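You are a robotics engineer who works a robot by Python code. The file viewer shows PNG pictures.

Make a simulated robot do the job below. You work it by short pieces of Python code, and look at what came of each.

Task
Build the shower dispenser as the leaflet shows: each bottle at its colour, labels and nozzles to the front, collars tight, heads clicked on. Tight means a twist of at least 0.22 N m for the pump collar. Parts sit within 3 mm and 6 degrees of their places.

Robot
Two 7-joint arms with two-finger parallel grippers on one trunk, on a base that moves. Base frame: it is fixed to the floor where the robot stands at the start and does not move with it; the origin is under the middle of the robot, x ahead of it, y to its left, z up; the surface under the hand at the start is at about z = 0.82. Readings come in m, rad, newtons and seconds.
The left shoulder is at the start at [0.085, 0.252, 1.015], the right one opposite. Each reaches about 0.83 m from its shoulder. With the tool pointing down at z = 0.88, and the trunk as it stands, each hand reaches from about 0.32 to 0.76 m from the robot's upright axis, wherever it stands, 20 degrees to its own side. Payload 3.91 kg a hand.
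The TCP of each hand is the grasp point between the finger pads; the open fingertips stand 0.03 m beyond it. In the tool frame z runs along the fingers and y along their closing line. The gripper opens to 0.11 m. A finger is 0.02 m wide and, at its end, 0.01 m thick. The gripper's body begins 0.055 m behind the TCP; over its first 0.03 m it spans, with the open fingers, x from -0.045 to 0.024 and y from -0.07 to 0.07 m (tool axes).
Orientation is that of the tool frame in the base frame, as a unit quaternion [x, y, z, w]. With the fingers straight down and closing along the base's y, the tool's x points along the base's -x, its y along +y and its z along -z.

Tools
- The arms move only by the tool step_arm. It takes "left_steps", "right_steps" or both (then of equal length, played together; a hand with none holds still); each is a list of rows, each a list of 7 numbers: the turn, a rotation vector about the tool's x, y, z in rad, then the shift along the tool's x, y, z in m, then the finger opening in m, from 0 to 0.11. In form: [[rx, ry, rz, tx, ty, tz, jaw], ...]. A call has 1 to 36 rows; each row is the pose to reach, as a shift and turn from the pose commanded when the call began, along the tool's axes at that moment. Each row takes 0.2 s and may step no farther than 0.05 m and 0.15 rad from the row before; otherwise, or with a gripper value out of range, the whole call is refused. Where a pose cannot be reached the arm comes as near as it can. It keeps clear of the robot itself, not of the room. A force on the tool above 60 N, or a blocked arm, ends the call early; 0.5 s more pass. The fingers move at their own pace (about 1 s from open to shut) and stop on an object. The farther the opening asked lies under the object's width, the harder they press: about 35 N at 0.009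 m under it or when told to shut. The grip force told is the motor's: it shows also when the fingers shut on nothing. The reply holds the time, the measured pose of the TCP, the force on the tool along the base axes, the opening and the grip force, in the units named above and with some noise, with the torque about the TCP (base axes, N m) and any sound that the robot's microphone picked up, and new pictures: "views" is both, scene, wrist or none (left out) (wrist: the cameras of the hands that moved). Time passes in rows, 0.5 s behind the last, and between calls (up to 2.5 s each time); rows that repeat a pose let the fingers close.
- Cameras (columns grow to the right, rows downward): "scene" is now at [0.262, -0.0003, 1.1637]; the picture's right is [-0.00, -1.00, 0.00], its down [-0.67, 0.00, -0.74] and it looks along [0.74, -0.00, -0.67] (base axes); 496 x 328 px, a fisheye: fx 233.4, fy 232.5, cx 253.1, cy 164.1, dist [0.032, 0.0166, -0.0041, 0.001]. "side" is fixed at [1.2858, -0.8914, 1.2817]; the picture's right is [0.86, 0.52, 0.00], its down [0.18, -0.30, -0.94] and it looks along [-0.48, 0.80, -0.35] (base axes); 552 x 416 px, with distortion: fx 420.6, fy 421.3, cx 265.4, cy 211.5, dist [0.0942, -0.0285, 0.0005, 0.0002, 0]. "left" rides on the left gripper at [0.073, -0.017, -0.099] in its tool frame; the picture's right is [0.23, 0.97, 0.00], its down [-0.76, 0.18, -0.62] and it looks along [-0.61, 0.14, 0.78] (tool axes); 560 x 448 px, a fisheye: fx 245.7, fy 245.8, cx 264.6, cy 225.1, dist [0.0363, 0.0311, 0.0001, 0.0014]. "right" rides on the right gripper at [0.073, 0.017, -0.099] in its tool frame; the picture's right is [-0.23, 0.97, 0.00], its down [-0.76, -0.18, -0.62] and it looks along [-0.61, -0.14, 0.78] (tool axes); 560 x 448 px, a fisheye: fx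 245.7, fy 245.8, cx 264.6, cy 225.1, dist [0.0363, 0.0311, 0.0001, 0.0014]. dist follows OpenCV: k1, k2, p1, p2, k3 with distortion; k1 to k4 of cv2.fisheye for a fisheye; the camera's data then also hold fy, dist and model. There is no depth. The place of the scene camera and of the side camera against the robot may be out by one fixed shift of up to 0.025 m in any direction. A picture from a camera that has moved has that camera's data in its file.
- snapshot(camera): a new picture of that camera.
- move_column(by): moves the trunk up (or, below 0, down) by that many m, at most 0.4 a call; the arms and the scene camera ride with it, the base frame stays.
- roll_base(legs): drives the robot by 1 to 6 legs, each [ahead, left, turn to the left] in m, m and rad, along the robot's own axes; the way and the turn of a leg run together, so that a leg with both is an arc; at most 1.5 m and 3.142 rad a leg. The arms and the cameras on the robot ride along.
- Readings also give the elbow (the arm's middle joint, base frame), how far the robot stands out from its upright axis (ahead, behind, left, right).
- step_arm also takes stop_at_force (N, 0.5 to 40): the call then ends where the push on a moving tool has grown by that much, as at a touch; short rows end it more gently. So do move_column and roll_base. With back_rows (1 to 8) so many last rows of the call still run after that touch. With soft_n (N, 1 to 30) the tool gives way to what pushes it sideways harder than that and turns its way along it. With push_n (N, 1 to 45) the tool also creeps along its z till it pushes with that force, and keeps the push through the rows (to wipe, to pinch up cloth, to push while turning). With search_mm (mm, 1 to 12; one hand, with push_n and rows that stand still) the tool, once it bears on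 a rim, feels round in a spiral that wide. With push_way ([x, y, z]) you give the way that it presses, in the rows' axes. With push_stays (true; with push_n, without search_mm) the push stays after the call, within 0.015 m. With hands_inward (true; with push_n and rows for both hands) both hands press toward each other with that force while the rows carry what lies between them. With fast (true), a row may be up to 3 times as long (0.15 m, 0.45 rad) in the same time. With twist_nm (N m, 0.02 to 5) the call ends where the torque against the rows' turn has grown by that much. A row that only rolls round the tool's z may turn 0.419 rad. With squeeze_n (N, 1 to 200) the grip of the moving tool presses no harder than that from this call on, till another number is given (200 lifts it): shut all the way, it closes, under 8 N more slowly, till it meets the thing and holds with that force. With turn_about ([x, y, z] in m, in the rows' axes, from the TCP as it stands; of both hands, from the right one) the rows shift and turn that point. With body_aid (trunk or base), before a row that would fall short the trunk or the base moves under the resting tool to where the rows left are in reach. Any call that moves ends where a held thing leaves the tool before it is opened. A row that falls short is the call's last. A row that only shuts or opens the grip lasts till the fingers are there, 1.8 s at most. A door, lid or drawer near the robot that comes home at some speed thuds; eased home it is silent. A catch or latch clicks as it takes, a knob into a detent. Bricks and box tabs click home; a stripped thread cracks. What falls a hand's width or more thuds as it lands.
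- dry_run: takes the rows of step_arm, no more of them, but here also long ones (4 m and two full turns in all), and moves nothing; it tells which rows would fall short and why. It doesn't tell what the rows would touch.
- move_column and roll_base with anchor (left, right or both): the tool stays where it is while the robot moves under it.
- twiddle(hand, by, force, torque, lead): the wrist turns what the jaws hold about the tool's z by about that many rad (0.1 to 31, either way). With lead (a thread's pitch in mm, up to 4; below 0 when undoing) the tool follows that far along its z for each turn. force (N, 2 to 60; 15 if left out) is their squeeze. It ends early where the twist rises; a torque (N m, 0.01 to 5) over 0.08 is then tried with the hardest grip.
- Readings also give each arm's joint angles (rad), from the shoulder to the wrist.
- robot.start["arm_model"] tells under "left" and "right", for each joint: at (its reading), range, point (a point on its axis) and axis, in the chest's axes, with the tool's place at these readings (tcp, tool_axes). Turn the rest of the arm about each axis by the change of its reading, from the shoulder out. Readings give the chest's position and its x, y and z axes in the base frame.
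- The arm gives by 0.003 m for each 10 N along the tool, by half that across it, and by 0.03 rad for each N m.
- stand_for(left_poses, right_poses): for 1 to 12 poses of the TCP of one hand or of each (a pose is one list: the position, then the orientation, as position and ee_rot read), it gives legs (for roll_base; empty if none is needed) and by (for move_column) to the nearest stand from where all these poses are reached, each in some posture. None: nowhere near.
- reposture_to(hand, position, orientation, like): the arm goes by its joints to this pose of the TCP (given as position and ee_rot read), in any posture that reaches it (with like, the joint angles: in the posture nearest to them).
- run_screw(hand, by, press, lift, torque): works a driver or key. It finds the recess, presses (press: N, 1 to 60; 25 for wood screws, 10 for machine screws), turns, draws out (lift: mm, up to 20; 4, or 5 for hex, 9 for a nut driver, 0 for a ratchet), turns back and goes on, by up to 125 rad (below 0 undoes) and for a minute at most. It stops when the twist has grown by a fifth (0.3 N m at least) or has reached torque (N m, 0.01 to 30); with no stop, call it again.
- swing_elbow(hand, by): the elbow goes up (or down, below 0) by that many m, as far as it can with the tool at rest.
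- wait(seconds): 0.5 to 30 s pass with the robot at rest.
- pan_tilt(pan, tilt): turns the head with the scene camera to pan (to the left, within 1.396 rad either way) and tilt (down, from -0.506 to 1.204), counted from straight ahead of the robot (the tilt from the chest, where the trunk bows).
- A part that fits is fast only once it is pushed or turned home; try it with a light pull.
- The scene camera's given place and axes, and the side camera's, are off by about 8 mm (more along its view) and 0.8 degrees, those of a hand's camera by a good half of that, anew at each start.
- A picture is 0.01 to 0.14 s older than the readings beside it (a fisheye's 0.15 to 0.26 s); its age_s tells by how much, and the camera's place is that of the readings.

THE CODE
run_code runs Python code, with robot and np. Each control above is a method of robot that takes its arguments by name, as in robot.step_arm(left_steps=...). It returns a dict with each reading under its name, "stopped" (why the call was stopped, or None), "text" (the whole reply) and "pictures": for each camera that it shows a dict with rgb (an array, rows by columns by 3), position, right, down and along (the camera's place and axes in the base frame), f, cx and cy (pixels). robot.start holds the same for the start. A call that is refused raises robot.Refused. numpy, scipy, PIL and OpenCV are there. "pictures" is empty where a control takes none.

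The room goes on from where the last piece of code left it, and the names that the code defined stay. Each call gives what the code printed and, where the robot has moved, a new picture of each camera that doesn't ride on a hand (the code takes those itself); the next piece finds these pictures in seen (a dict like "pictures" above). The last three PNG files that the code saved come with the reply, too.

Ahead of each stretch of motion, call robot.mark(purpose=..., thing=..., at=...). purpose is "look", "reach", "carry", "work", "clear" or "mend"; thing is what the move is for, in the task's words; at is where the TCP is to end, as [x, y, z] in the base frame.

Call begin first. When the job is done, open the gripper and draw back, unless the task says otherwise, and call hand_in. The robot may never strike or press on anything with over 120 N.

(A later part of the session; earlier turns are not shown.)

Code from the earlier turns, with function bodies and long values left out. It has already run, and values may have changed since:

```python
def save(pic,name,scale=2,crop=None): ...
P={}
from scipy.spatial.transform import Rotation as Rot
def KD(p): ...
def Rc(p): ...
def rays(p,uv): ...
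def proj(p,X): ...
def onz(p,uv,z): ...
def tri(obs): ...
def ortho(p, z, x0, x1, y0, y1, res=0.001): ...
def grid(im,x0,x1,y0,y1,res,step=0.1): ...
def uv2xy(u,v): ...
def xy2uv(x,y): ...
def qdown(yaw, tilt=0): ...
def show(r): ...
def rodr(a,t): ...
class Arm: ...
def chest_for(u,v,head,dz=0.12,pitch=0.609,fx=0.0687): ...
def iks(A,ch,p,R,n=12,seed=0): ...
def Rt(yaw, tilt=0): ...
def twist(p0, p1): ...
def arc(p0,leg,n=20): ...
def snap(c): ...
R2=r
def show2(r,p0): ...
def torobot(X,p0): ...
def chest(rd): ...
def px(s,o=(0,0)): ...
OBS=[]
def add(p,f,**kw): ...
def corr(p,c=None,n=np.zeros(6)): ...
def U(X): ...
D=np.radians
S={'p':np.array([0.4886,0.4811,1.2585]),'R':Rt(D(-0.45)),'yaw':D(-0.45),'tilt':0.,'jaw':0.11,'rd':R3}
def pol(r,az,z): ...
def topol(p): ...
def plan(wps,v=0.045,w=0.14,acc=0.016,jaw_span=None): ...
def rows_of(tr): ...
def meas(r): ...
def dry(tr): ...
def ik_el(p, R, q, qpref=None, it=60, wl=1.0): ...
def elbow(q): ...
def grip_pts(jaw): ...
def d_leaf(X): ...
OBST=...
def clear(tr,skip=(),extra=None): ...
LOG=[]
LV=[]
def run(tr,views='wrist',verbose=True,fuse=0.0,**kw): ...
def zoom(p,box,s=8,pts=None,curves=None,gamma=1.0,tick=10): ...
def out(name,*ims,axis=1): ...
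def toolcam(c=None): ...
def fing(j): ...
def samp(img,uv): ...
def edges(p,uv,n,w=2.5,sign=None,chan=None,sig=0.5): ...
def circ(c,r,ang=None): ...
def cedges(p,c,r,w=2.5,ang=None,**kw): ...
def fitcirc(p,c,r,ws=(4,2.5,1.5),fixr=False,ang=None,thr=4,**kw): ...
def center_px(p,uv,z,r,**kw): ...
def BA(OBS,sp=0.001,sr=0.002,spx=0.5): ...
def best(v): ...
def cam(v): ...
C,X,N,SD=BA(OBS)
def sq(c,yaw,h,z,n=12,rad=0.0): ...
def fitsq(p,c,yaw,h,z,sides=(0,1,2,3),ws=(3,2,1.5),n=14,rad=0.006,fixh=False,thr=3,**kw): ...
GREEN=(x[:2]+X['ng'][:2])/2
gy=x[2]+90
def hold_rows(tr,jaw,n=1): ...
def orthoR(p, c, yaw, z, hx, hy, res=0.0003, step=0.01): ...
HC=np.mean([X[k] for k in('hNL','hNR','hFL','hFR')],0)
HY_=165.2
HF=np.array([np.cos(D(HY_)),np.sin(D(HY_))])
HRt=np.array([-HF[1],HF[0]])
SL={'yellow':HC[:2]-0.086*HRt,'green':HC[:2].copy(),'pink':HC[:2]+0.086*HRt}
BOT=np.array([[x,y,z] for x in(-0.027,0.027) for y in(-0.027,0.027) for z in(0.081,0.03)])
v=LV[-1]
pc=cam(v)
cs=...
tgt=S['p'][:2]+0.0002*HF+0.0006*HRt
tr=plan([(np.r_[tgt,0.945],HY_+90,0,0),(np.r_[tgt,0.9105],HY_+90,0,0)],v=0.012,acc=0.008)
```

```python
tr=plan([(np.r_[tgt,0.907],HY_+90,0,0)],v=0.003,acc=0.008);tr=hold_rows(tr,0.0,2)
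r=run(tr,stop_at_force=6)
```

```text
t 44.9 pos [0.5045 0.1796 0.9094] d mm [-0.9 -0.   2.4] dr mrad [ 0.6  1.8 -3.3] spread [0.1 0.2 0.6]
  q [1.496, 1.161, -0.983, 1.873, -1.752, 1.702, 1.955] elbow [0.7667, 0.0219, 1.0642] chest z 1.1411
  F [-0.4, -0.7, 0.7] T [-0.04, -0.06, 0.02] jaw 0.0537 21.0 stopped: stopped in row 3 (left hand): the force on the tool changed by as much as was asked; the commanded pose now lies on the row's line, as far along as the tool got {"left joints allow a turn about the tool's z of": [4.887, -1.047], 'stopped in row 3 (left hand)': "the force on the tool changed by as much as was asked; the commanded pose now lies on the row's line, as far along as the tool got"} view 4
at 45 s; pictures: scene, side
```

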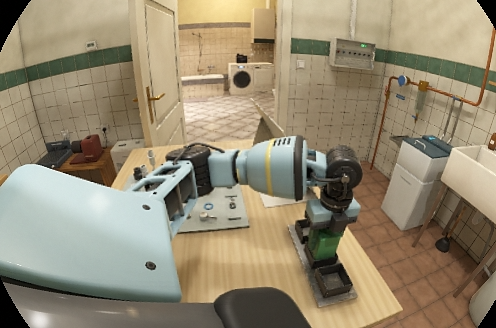

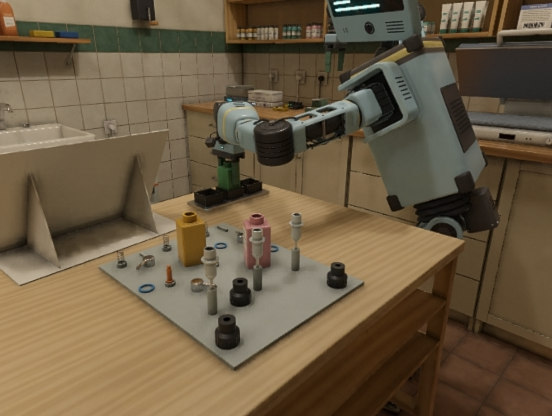

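```python
S.update(p=np.r_[tgt,0.9102],R=Rt(D(HY_+90)))
S['bias']=np.array([-0.0009,0,-0.0010])
def run(tr,views='wrist',verbose=True,**kw):
    rows=rows_of(tr);p0_=S['p'].copy()
    if views: kw['views']=views
    r=robot.step_arm(left_steps=rows,**kw)
    ps,Rs=meas(r);pm=ps.mean(0);Rm=Rs.mean().as_matrix()
    p,R,j,y,t=tr[-1]
    S.update(p=np.array(p),R=R,jaw=j,yaw=y,tilt=t,rd=r)
    dp=pm-p;dr=Rot.from_matrix(Rm@R.T).as_rotvec()
    extra={k:v for k,v in r.items() if k not in R2 and k!='stops so far' and not k.startswith(('stopped in','right','left joints allow'))}
    if r['stopped'] and "row's line" in r['stopped']:
        pts=np.array([p0_]+[a[0] for a in tr]);bestd=1e9
        for i in range(len(tr)):
            d=pts[i+1]-pts[i];s=np.clip((pm-S['bias']-pts[i])@d/max(d@d,1e-12),0,1);q=pts[i]+s*d;e=np.linalg.norm(pm-S['bias']-q)
            if e<bestd-1e-6: bestd=e;S.update(p=q,R=tr[i][1],jaw=tr[i][2],yaw=tr[i][3],tilt=tr[i][4])
    elif r['stopped'] or any(k in kw for k in('push_n','soft_n')): S.update(p=pm-S['bias'],R=Rm)
    elif np.linalg.norm(r['left_ft_force'])<2.5: S['bias']=dp
    S['pm']=pm;S['Rm']=Rm
    LOG.append((p,R,ps,Rs,r['left_joint angles']))
    if 'left' in r['pictures']:
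        v=r['pictures']['left'];v['name']='left';v['pm']=pm;v['Rm']=Rm;v['jaw']=r['left_gripper_width'];v['cmd']=S['p'].copy();LV.append(v)
    if verbose:
        print('t %.1f'%r['time'],'pos',pm,'d mm',np.round(dp*1e3,1),'dr mrad',np.round(dr*1e3,1),'spread',np.round(ps.std(0)*1e3,1))
        print('  q',r['left_joint angles'],'elbow',r['left_elbow'],'chest z',r['chest position'][2])
        print('  F',r['left_ft_force'],'T',r['left_wrist_torque'],'jaw',r['left_gripper_width'],r['left_gripper_force'],'stopped:',r['stopped'],extra if extra else '','view',len(LV)-1)
    return r
def here(jaw=None): return (S['p'].copy(),S['R'],S['jaw'] if jaw is None else jaw,S['yaw'],S['tilt'])
def release_then(jaw,wps,**kw):
    j0=S['jaw'];first=[here(jaw)];S['jaw']=jaw;tr=first+plan(wps,**kw);S['jaw']=j0;return tr
def go(tr,minclear=0.008,skip=(),extra=None,frm=0,**kw):
    d=dry(tr);c=clear(tr[frm:],skip,extra);print(len(tr),'rows;',d,c)
    assert 'every row' in d and len(tr)<=36 and min(a[0] for a in c.values())>=minclear
    return run(tr,**kw)
OBST['green']=(SL['green'],0.038,0.946)
YELLOW=X['ny'][:2].copy();PINK=X['np_'][:2].copy()
tr=release_then(0.072,[(np.r_[tgt,0.985],HY_+90,0,0.075),(pol(0.42,215,1.02),252,0,0.08),(pol(0.48,238,1.03),244,0,0.085),(np.r_[YELLOW,1.02],238,0,0.085)])
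robot.mark(purpose="reach",thing="yellow bottle",at=[*map(float,YELLOW),0.907])
r=go(tr,frm=5);save(LV[-1],'l.png',2)
```

```text
17 rows; every row is in reach {'green': (0.039, 0), 'yellow': (0.045, 11), 'leaf': (0.061, 4), 'pink': (0.083, 8), 'p2': (0.132, 11)}
t 48.9 pos [ 0.6997 -0.236   1.0188] d mm [-2.1 -1.5 -1.2] dr mrad [ 5.1 -1.7  0.5] spread [0.2 0.4 0.2]
  q [1.559, 1.688, -0.909, 0.97, -1.625, 1.752, 0.316] elbow [0.9124, -0.0178, 1.155] chest z 1.142
  F [0.8, -0.3, 0.4] T [-0.01, -0.02, -0.03] jaw 0.0848 0.0 stopped: None  view 5
at 49 s; pictures: scene, side, l.png
```

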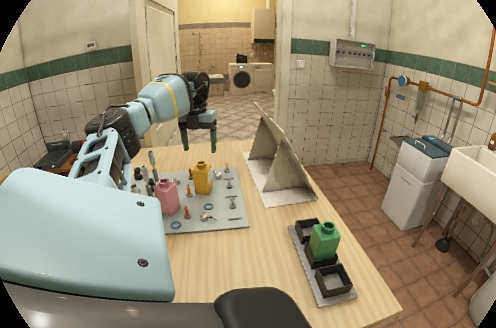

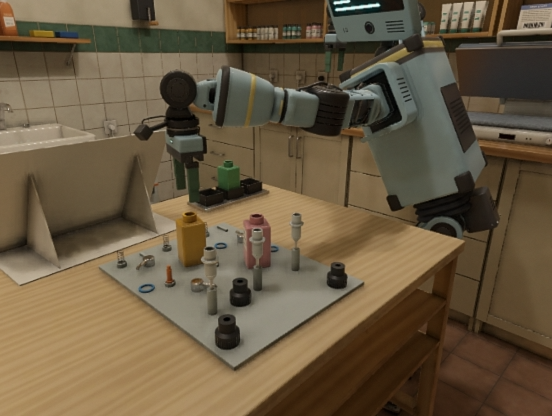

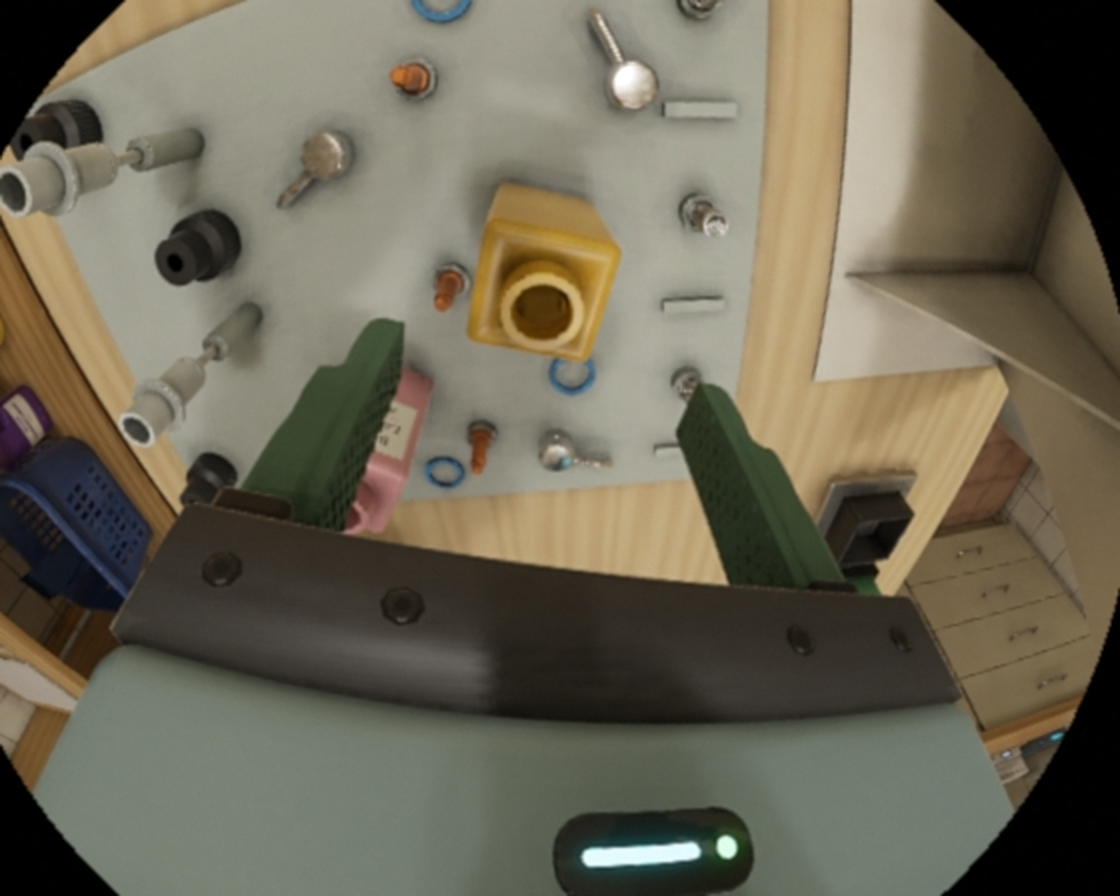

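```python
v=LV[-1]
def addc(v,k,z,r,uv=None,**kw):
    pc=cam(v);c0=onz(pc,[uv],z)[0] if uv is not None else np.r_[X[k][:2],z]
    c,r,md,e=fitcirc(pc,c0,r,**kw);u=proj(pc,c)[0];print(k,u.round(2),c,'r %.4f'%r,'res %.2f'%md,len(e));OBS.append((v,k,u));return c,r
BLUE=[1,0,-1]
addc(v,'ny',0.942,0.0115,sign=1);addc(v,'s2',0.828,0.0165,sign=1,chan=BLUE);addc(v,'s1',0.828,0.0165,sign=1,chan=BLUE)
addc(v,'p2',0.9565,0.0075,sign=1);addc(v,'c2',0.87,0.005,sign=1)
addc(LV[0],'s3',0.828,0.0165,sign=1,chan=BLUE)
addc(LV[1],'c2',0.87,0.005,sign=1)
C,X,N,SD=BA(OBS);CAL=C
print(C['left'],SD[0]['left']);print(v['n']);print('cam in tool',toolcam()['position'])
for k,w in X.items(): print(k,w,end='; ')
x,md,e=fitsq(cam(v),X['ny'],148,0.027,0.925);print('\n',x,md)
out('a.png',zoom(v,(225,85,320,185),9,curves=[e,proj(cam(v),sq(x[:2],x[2],x[3],0.925))]))
```

```text
ny [270.65 156.15] [ 0.701  -0.2371  0.942 ] r 0.0113 res 0.12 48
s2 [285.8  187.12] [ 0.7095 -0.1412  0.828 ] r 0.0158 res 0.13 41
s1 [221.8  236.43] [ 0.8282 -0.0901  0.828 ] r 0.0164 res 0.19 48
p2 [ 67.79 214.66] [ 0.8949 -0.2626  0.9565] r 0.0074 res 0.09 48
c2 [ 87.04 130.97] [ 0.8892 -0.3171  0.87  ] r 0.0053 res 0.05 48
s3 [ 82.81 175.01] [ 0.7029 -0.3776  0.828 ] r 0.0164 res 0.32 48
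c2 [121.03 205.62] [ 0.8874 -0.3148  0.87  ] r 0.0056 res 0.05 48
rms px 0.41838017544768685 max 3.0373383648686456 finger [ 0.0003  0.0003 -0.0004] res [-0.  -0.   0.3  0.2  0.  -0.6 -0.6  1.1  0.6  0.2  0.1 -0.2 -0.3 -0.7]
[-0.0054 -0.002   0.0085 -0.0042 -0.0055  0.0097  0.      0.      0.    ] [0.0003 0.0007 0.0011 0.002  0.0015 0.0013 0.     0.     0.    ]
[ 0.0001  0.0007  0.0001  0.0007 -0.0001  0.0002]
cam in tool [ 0.0681 -0.0214 -0.0911]
TNL [0.4142 0.411  0.8166]; TNR [ 0.1895 -0.5848  0.8253]; c1 [ 1.0234 -0.1583  0.8678]; c2 [ 0.8893 -0.3153  0.8691]; c3 [ 0.9401 -0.4257  0.8678]; hFL [0.5851 0.296  0.8296]; hFR [0.518  0.0381 0.8315]; hNL [0.4943 0.3215 0.828 ]; hNR [0.425  0.0626 0.8282]; ng [ 0.9898 -0.2846  0.9402]; np_ [ 0.8347 -0.1677  0.9414]; ny [ 0.7013 -0.2356  0.9414]; p1 [ 0.9205 -0.1467  0.9548]; p2 [ 0.8947 -0.261   0.9555]; s1 [ 0.8279 -0.0899  0.8286]; s2 [ 0.7094 -0.1409  0.8291]; s3 [ 0.7034 -0.377   0.8274]; tFL [ 1.0685 -0.1216  0.8239]; tFR [ 0.9853 -0.4689  0.8226]; tNL [ 0.6209 -0.0103  0.824 ]; tNR [ 0.5371 -0.3601  0.8245]; 
 [  0.7009  -0.237  148.1053   0.0265] 0.18003041007019666
at 49 s; pictures: a.png
```

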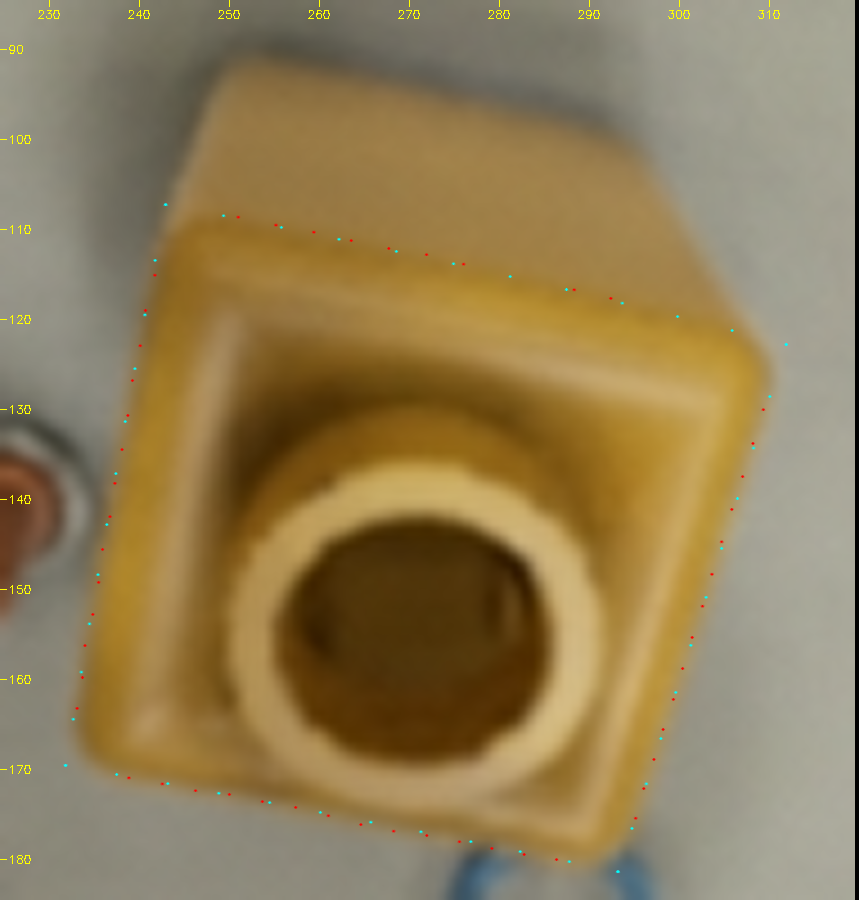

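```python
YELLOW=X['ny'][:2].copy();b=S['bias'].copy();g=np.r_[YELLOW,0.9066]-b
tr=plan([(g+[0,0,0.06],238.1,0,0.076),(g,238.1,0,0.072)],v=0.035);tr=hold_rows(hold_rows(tr,0.072),0.0)
r=go(tr,skip=['yellow'],squeeze_n=20);save(LV[-1],'a.png',1)
assert 0.051<r['left_gripper_width']<0.056
del OBST['yellow']
hb=np.array([-0.0009,-0.0002,-0.0012]);t_=np.r_[SL['yellow'],0.956]-hb
tr=plan([(g+[0,0,0.06],238.1,0,0),(g+[0.003,0.03,0.115],240,0,0),(pol(0.42,228,1.055),248,0,0),(pol(0.385,203,1.055),254,0,0),(t_+[0,0,0.075],HY_+90,0,0),(t_,HY_+90,0,0)])
robot.mark(purpose="carry",thing="yellow bottle",at=[*map(float,SL['yellow']),0.909])
r=go(tr,frm=3,extra=BOT)
v=LV[-1];pc=cam(v);save(v,'l.png',2)
out('b.png',orthoR(pc,v['pm'],HY_,0.859,0.05,0.135,0.0002),orthoR(pc,v['pm'],HY_,v['pm'][2]-0.081,0.05,0.135,0.0002),axis=0)
```

```text
9 rows; every row is in reach {'pink': (0.049, 6), 'tray': (0.052, 8), 'p2': (0.097, 8), 'p3': (0.128, 8), 'leaf': (0.142, 8)}
t 51.9 pos [ 0.7022 -0.2348  0.9063] d mm [-1.2 -0.7 -1.5] dr mrad [ 0.1 -2.6 -2.5] spread [0.6 0.9 0. ]
  q [1.424, 1.705, -1.239, 1.014, -1.353, 1.375, 0.321] elbow [0.9172, -0.0185, 1.1519] chest z 1.142
  F [-0.7, -0.8, 0.4] T [0.02, 0.0, -0.02] jaw 0.0539 16.8 stopped: None {'left_mean force': [-0.14, 0.15, -0.1]} view 6
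20 rows; every row is in reach {'green': (0.021, 11), 'tray': (0.05, 16), 'pink': (0.062, 1), 'leaf': (0.078, 4), 'p2': (0.147, 0)}
t 56.3 pos [0.5263 0.2619 0.955 ] d mm [-1.2 -0.6 -2.2] dr mrad [-0.   2.3 -0.6] spread [0.2 0.7 0.3]
  q [1.88, 1.093, -1.326, 2.037, -1.597, 1.691, 2.253] elbow [0.7305, 0.0326, 1.1062] chest z 1.141
  F [0.3, -0.1, 0.1] T [0.02, 0.02, 0.01] jaw 0.0536 21.5 stopped: None  view 7
at 56 s; pictures: scene, side, a.png, l.png, b.png
```

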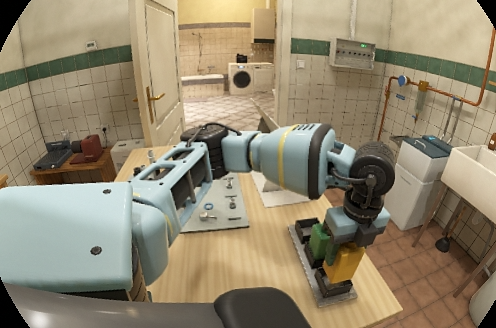

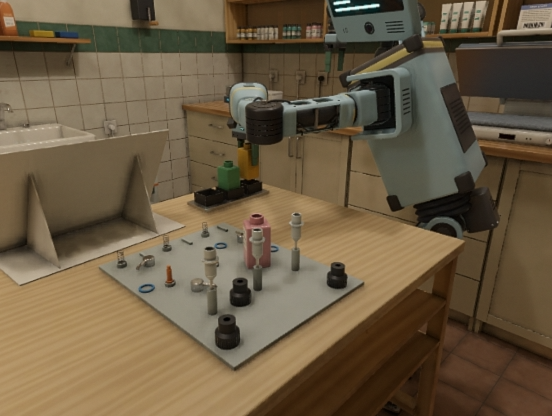

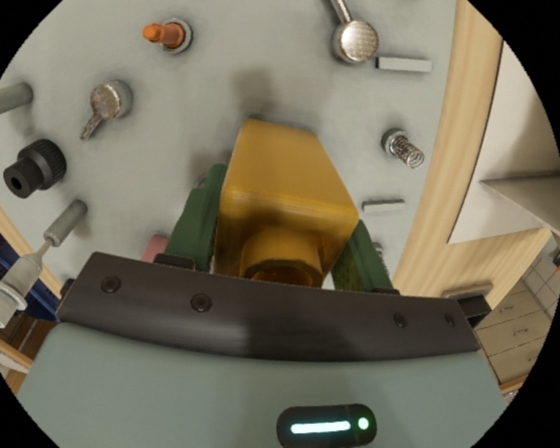

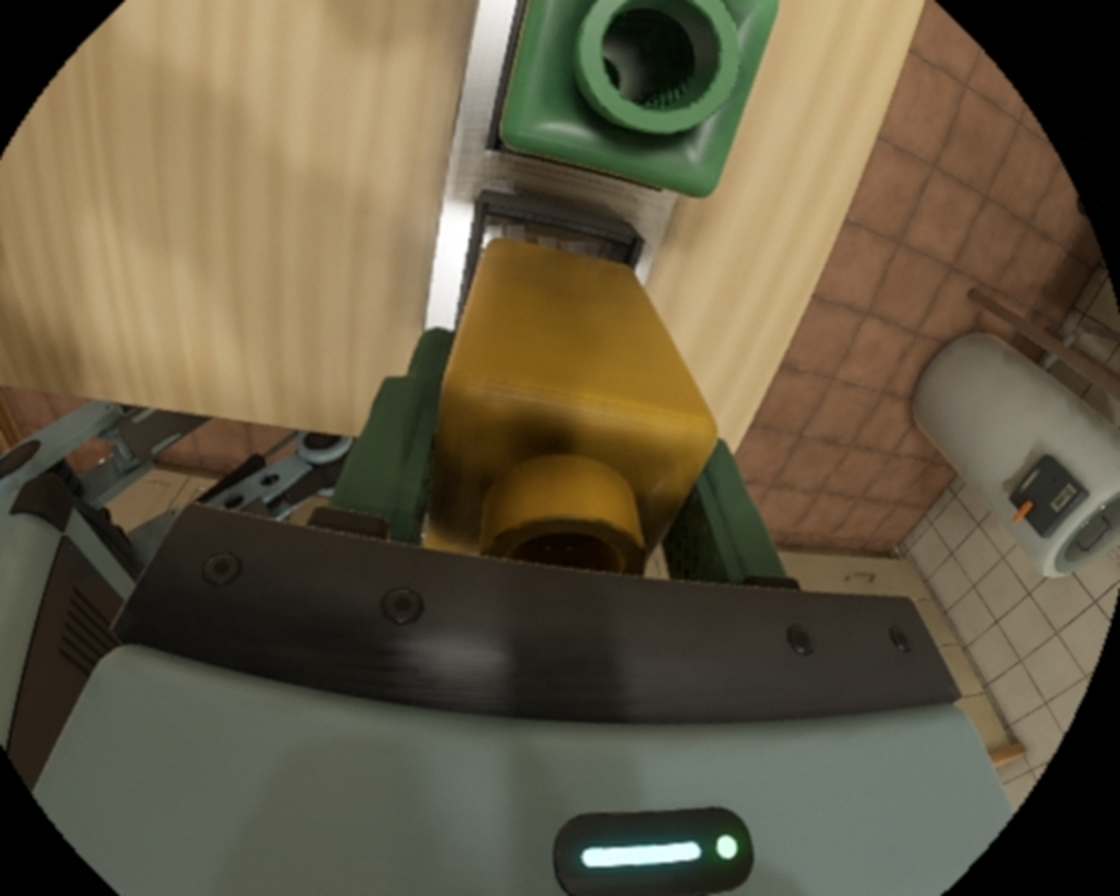

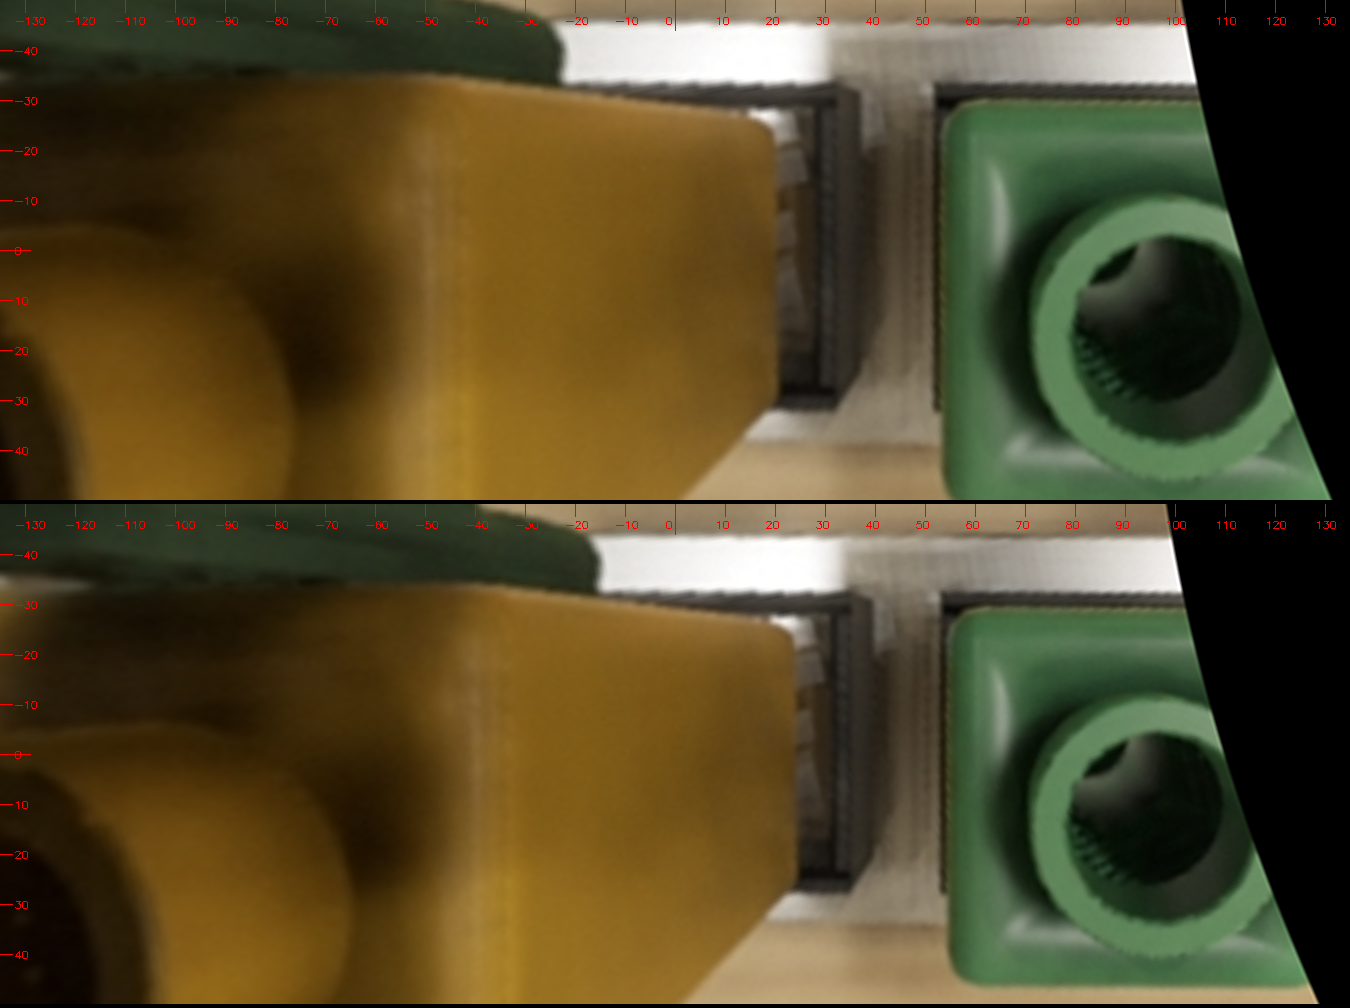

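```python
SL['yellow']=v['pm'][:2]-0.0006*HF-0.0002*HRt
tgt=S['p'][:2]-0.0006*HF+0.0014*HRt;zc=S['p'][2]-v['pm'][2]
tr=plan([(np.r_[tgt,0.946+zc],HY_+90,0,0),(np.r_[tgt,0.9072+zc],HY_+90,0,0)],v=0.012,acc=0.008)
r=run(tr,stop_at_force=10);save(LV[-1],'l.png',1)
```

```text
t 58.6 pos [0.5271 0.2608 0.9087] d mm [-0.6 -0.1 -0.6] dr mrad [ 4.5  1.8 -4.1] spread [0.5 0.1 0.8]
  q [1.789, 1.1, -1.361, 2.033, -1.682, 1.6, 2.238] elbow [0.7355, 0.0312, 1.0909] chest z 1.141
  F [0.8, 2.3, 2.3] T [0.04, -0.05, -0.07] jaw 0.0536 20.6 stopped: None  view 8
at 59 s; pictures: scene, side, l.png
```

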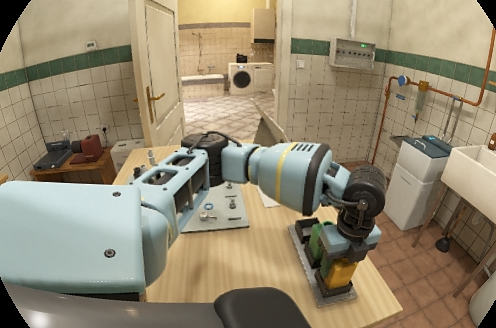

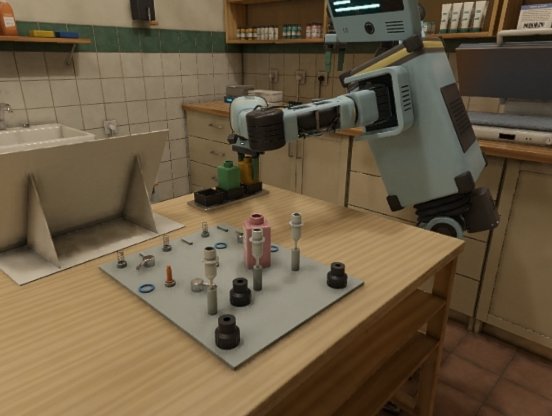

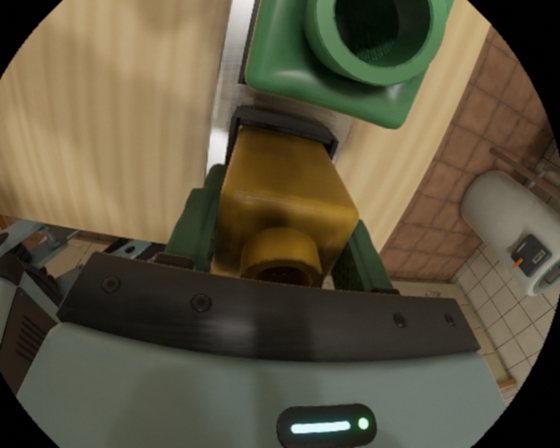

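```python
OBST['yellow']=(SL['yellow'],0.038,0.946);PINK=X['np_'][:2].copy()
for k in('p1','p2'):OBST[k]=(X[k][:2],0.015,0.957)
tr=release_then(0.072,[(np.r_[tgt,0.99],HY_+90,0,0.075),(pol(0.39,210,1.025),268,0,0.08),(pol(0.43,240,1.035),292,0,0.085),(np.r_[PINK,1.025],310,0,0.085)])
robot.mark(purpose="reach",thing="pink bottle",at=[*map(float,PINK),0.915])
r=go(tr,frm=6);v=LV[-1];save(v,'l.png',2)
x,md,e=fitsq(cam(v),X['np_'],220,0.027,0.922);print(x,md)
c,rr=addc(v,'np_',0.941,0.0115,sign=1)
out('a.png',zoom(v,(225,85,320,185),7,curves=[e,proj(cam(v),sq(x[:2],x[2],x[3],0.922))]))
```

```text
19 rows; every row is in reach {'p1': (0.045, 12), 'green': (0.046, 0), 'pink': (0.049, 12), 'yellow': (0.076, 0), 'leaf': (0.082, 4)}
t 63.1 pos [ 0.8333 -0.1691  1.0228] d mm [-1.5 -1.4 -2.2] dr mrad [ 0.4  3.4 -4.1] spread [0.1 0.2 0.3]
  q [1.847, 2.183, -1.293, 1.569, -1.456, 1.684, 1.681] elbow [1.0733, 0.0225, 1.1759] chest z 1.1427
  F [-0.2, 0.6, 0.8] T [0.0, 0.02, 0.01] jaw 0.0846 0.1 stopped: None  view 9
[  0.8325  -0.1673 223.3689   0.0267] 0.2840876225447104
np_ [271.49 155.92] [ 0.8326 -0.1677  0.941 ] r 0.0111 res 0.21 48
at 63 s; pictures: scene, side, l.png, a.png
```

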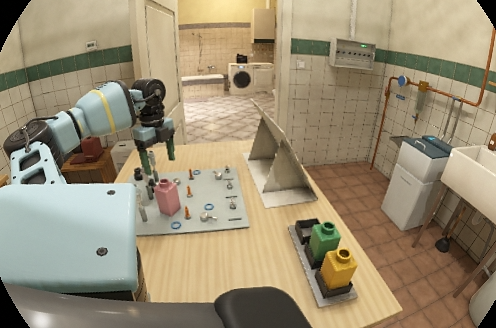

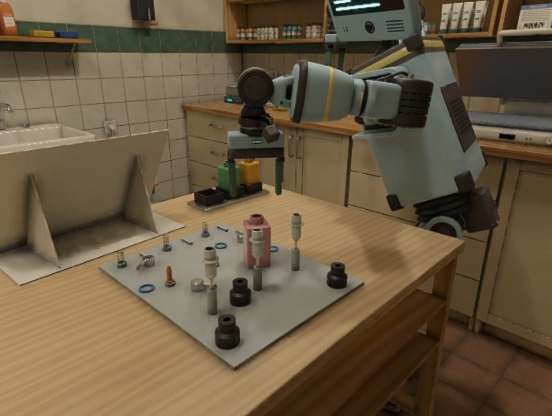

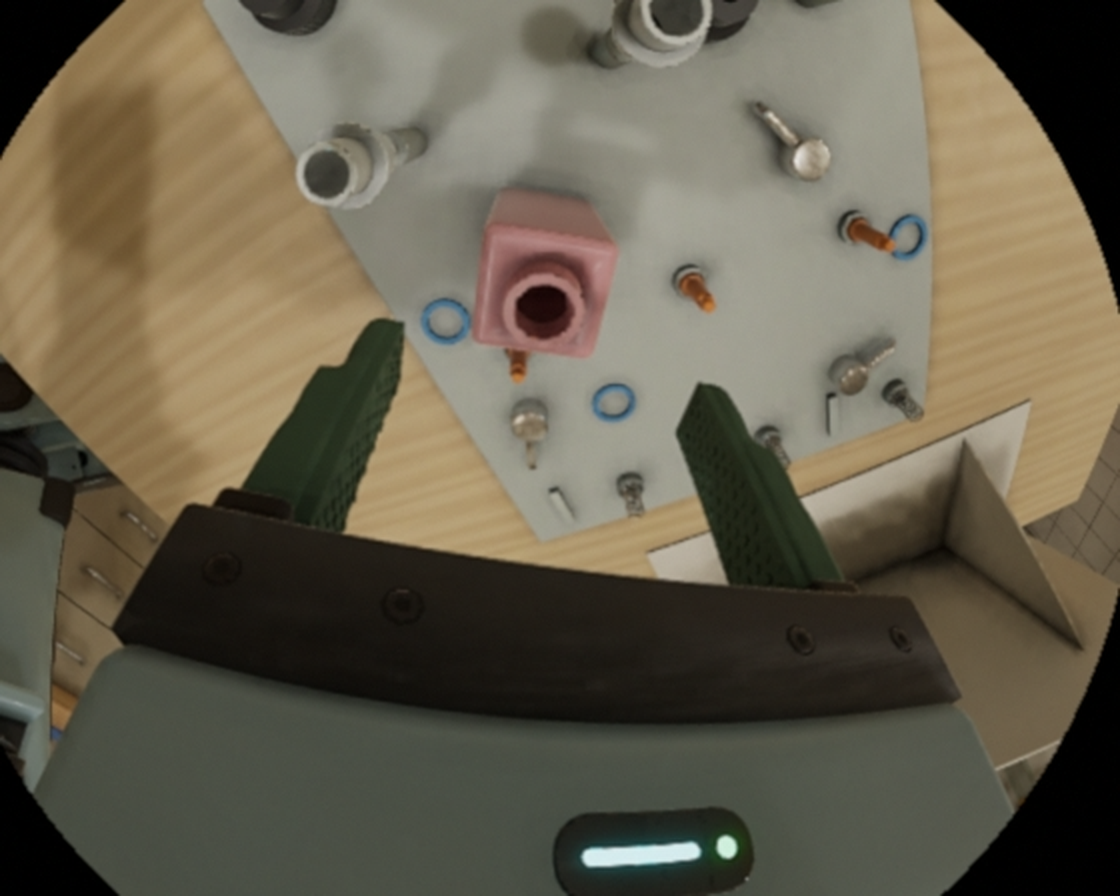

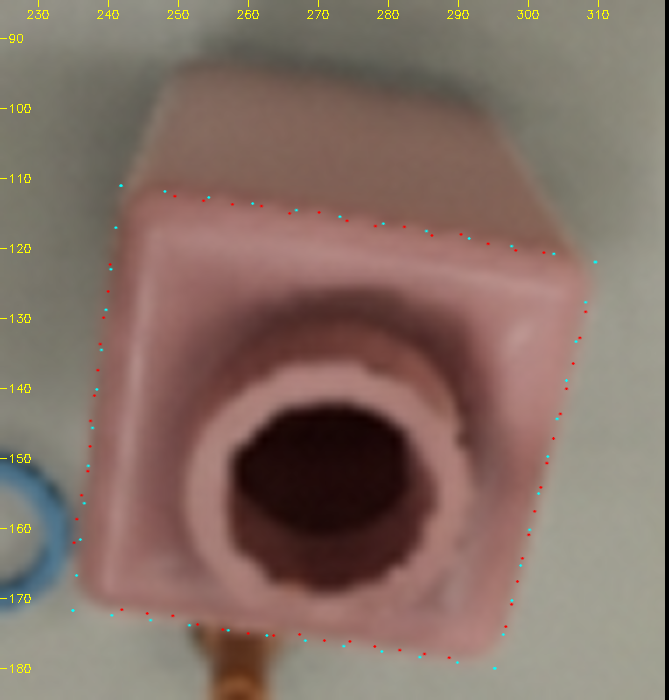

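```python
addc(v,'s2',0.828,0.0165,sign=1,chan=BLUE);addc(v,'s1',0.828,0.0165,sign=1,chan=BLUE);addc(v,'s3',0.828,0.0165,sign=1,chan=BLUE)
addc(v,'p1',0.9555,0.0075,sign=1);addc(v,'p2',0.9555,0.0075,sign=1)
C,X,N,SD=BA(OBS);CAL=C;print(C['left'],v['n'],X['np_'])
b=S['bias']+v['n'][:3];PINK=X['np_'][:2].copy();g=np.r_[PINK,0.915]-b
tr=plan([(g+[0,0,0.06],313.3,0,0.076),(g,313.3,0,0.072)],v=0.035);tr=hold_rows(hold_rows(tr,0.072),0.0)
r=go(tr,skip=['pink'],squeeze_n=20);save(LV[-1],'a.png',1);zpick=S['pm'][2]
assert 0.051<r['left_gripper_width']<0.056
del OBST['pink'];BOT2=BOT+[0,0,0.009]
hb=np.array([-0.0009,-0.0002,-0.0012]);t_=np.r_[SL['pink'],0.964]-hb
tr=plan([(g+[0,0,0.05],313.3,0,0),(g+[-0.02,0.02,0.10],306,0,0),(pol(0.43,235,1.025),275,0,0),(t_+[0.015,0,0.05],HY_+90,0,0),(t_,HY_+90,0,0)])
robot.mark(purpose="carry",thing="pink bottle",at=[*map(float,SL['pink']),0.918])
r=go(tr,frm=2,extra=BOT2)
v=LV[-1];pc=cam(v);save(v,'l.png',2)
out('b.png',orthoR(pc,v['pm'],HY_,0.859,0.05,0.135,0.0002),orthoR(pc,v['pm'],HY_,v['pm'][2]-0.081-(zpick-0.9066),0.05,0.135,0.0002),axis=0)
```

```text
s2 [306.64 201.5 ] [ 0.7079 -0.1397  0.828 ] r 0.0159 res 0.12 48
s1 [222.36 160.88] [ 0.8258 -0.0888  0.828 ] r 0.0159 res 0.08 48
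s3 [454.14 118.64] [ 0.6996 -0.3767  0.828 ] r 0.0160 res 0.22 45
p1 [162.71  86.83] [ 0.92   -0.1478  0.9555] r 0.0077 res 0.09 48
p2 [337.97   4.27] [ 0.8929 -0.26    0.9555] r 0.0079 res 0.14 27
rms px 0.4253570196557072 max 3.3983698079496776 finger [ 0.0003  0.0006 -0.0003] res [ 0.1 -0.   0.3  0.2 -0.  -0.6 -0.5  1.1  0.5  0.2  0.2 -0.2 -0.2 -0.6]
[-0.0053 -0.002   0.0077 -0.0044 -0.0063  0.009   0.      0.      0.    ] [ 0.0006 -0.0003 -0.0001 -0.0001 -0.0007  0.0004] [ 0.8341 -0.1684  0.9424]
8 rows; every row is in reach {'p1': (0.016, 5), 'p2': (0.048, 7), 'tray': (0.061, 5), 'p3': (0.141, 7), 'leaf': (0.253, 5)}
t 65.9 pos [ 0.8329 -0.1682  0.9158] d mm [-2.  -1.6 -1.5] dr mrad [-3.1  0.5 -1.6] spread [0.4 0.3 0.4]
  q [1.913, 2.176, -1.618, 1.604, -1.503, 1.41, 1.754] elbow [1.0731, 0.0229, 1.1495] chest z 1.1416
  F [-0.9, 0.0, 0.7] T [-0.01, 0.02, -0.04] jaw 0.0534 17.4 stopped: None {'left_mean force': [0.0, -0.11, -0.03]} view 10
17 rows; every row is in reach {'green': (0.02, 11), 'p1': (0.039, 0), 'tray': (0.049, 14), 'leaf': (0.054, 13), 'p2': (0.073, 0)}
t 69.6 pos [0.484  0.0979 0.9647] d mm [-0.1 -0.2 -0.5] dr mrad [ 1.1  2.8 -1.2] spread [0.4 0.4 0.4]
  q [1.77, 1.241, -1.154, 1.649, -1.648, 1.73, 1.703] elbow [0.7767, 0.0104, 1.1071] chest z 1.1416
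  F [-0.3, 0.8, -0.4] T [0.0, -0.01, 0.03] jaw 0.0536 20.8 stopped: None  view 11
at 70 s; pictures: scene, side, a.png, l.png, b.png
```

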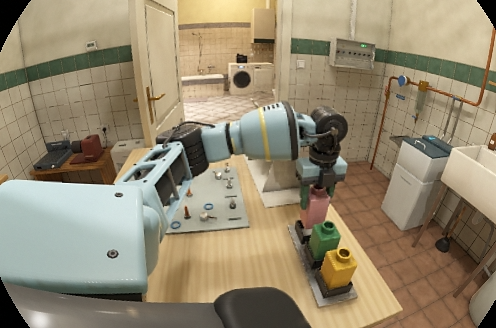

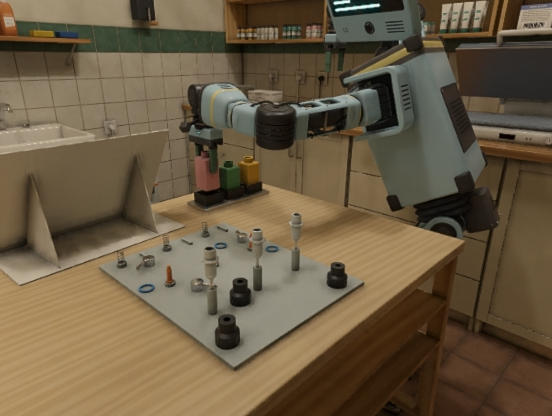

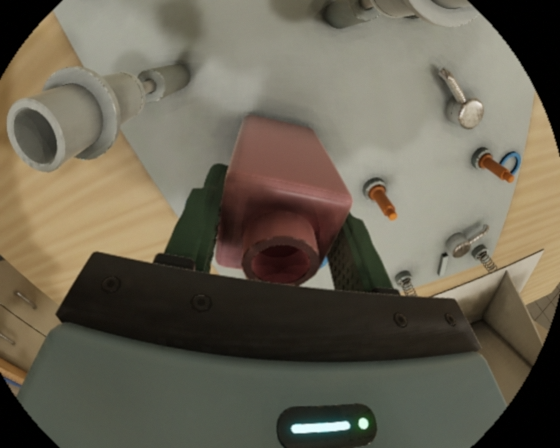

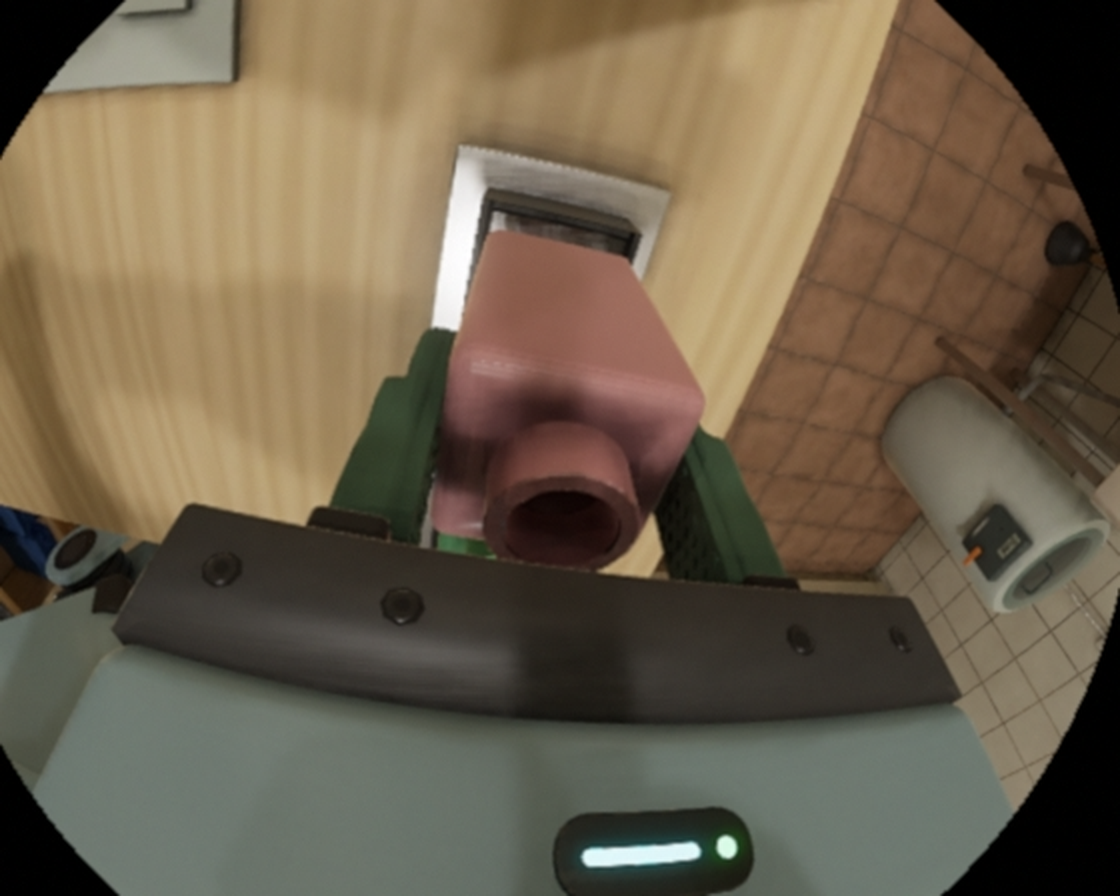

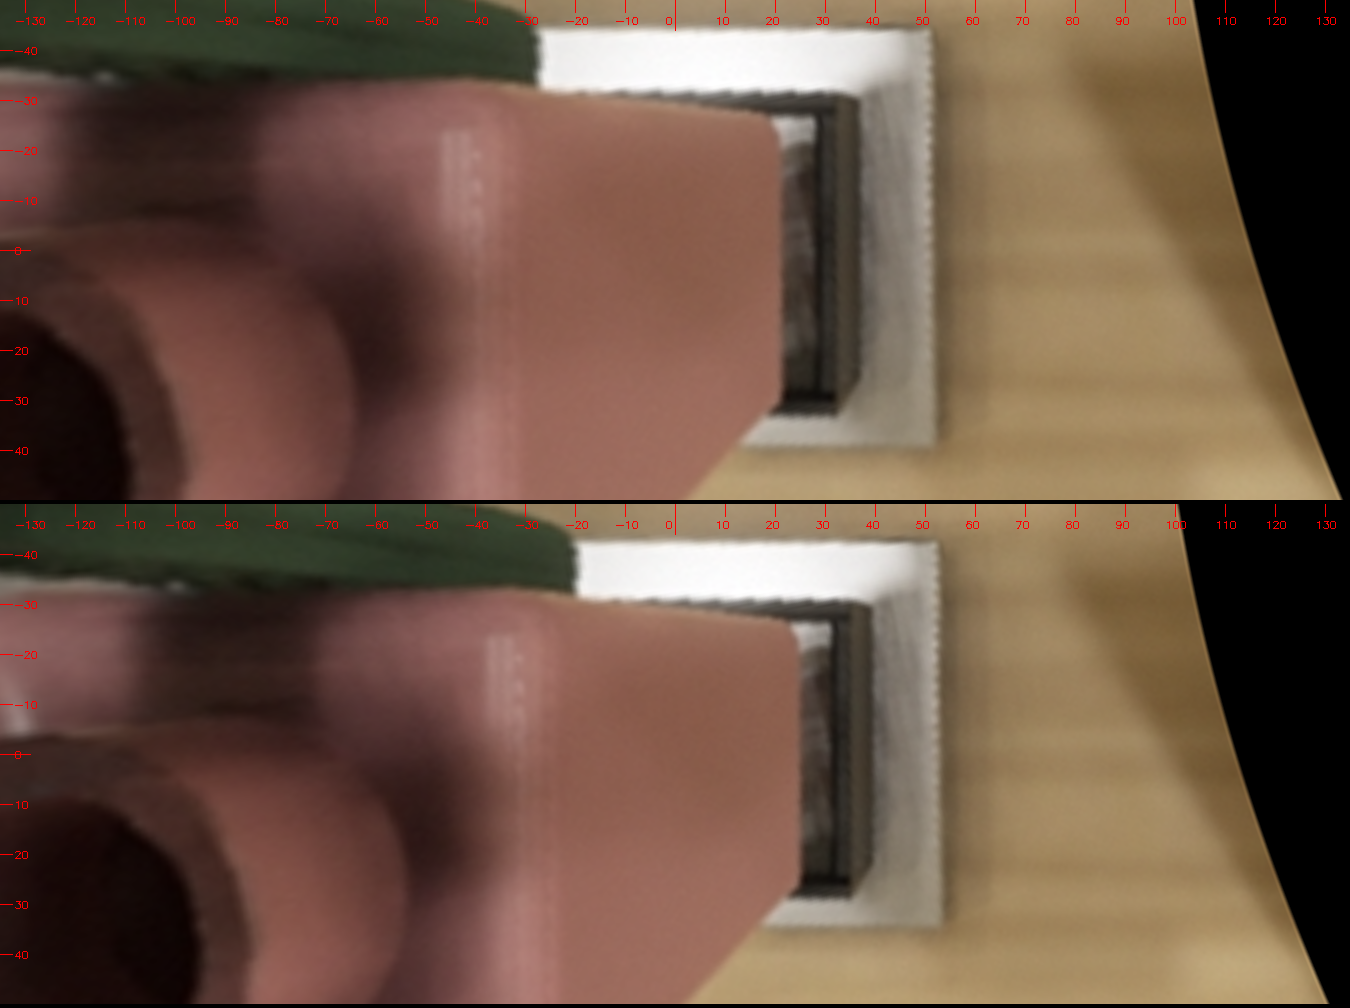

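```python
SL['pink']=v['pm'][:2]+0.0007*HF-0.0002*HRt
tgt=S['p'][:2]+0.0006*HF+0.0002*HRt;zc=S['p'][2]-v['pm'][2]
tr=plan([(np.r_[tgt,0.955+zc],HY_+90,0,0),(np.r_[tgt,zpick+0.0015+zc],HY_+90,0,0)],v=0.012,acc=0.008)
r=run(tr,stop_at_force=10);save(LV[-1],'l.png',1)
# look at the seals in the pictures so far
out('a.png',zoom(LV[9],(200,140,245,185),10),zoom(LV[9],(285,180,330,225),10),zoom(P['side'],(130,275,165,300),14))
print(SL)
```

```text
t 71.9 pos [0.4829 0.0978 0.9185] d mm [-0.5 -0.2  0.6] dr mrad [ 0.4  1.4 -1.7] spread [0.5 0.3 0.8]
  q [1.682, 1.241, -1.18, 1.644, -1.682, 1.623, 1.696] elbow [0.7762, 0.0088, 1.0937] chest z 1.1417
  F [0.0, 0.3, 2.5] T [-0.05, -0.02, -0.03] jaw 0.0536 21.0 stopped: None  view 12
{'yellow': array([0.527 , 0.2619]), 'green': array([0.5049, 0.18  ]), 'pink': array([0.4834, 0.0983])}
at 72 s; pictures: scene, side, l.png, a.png
```

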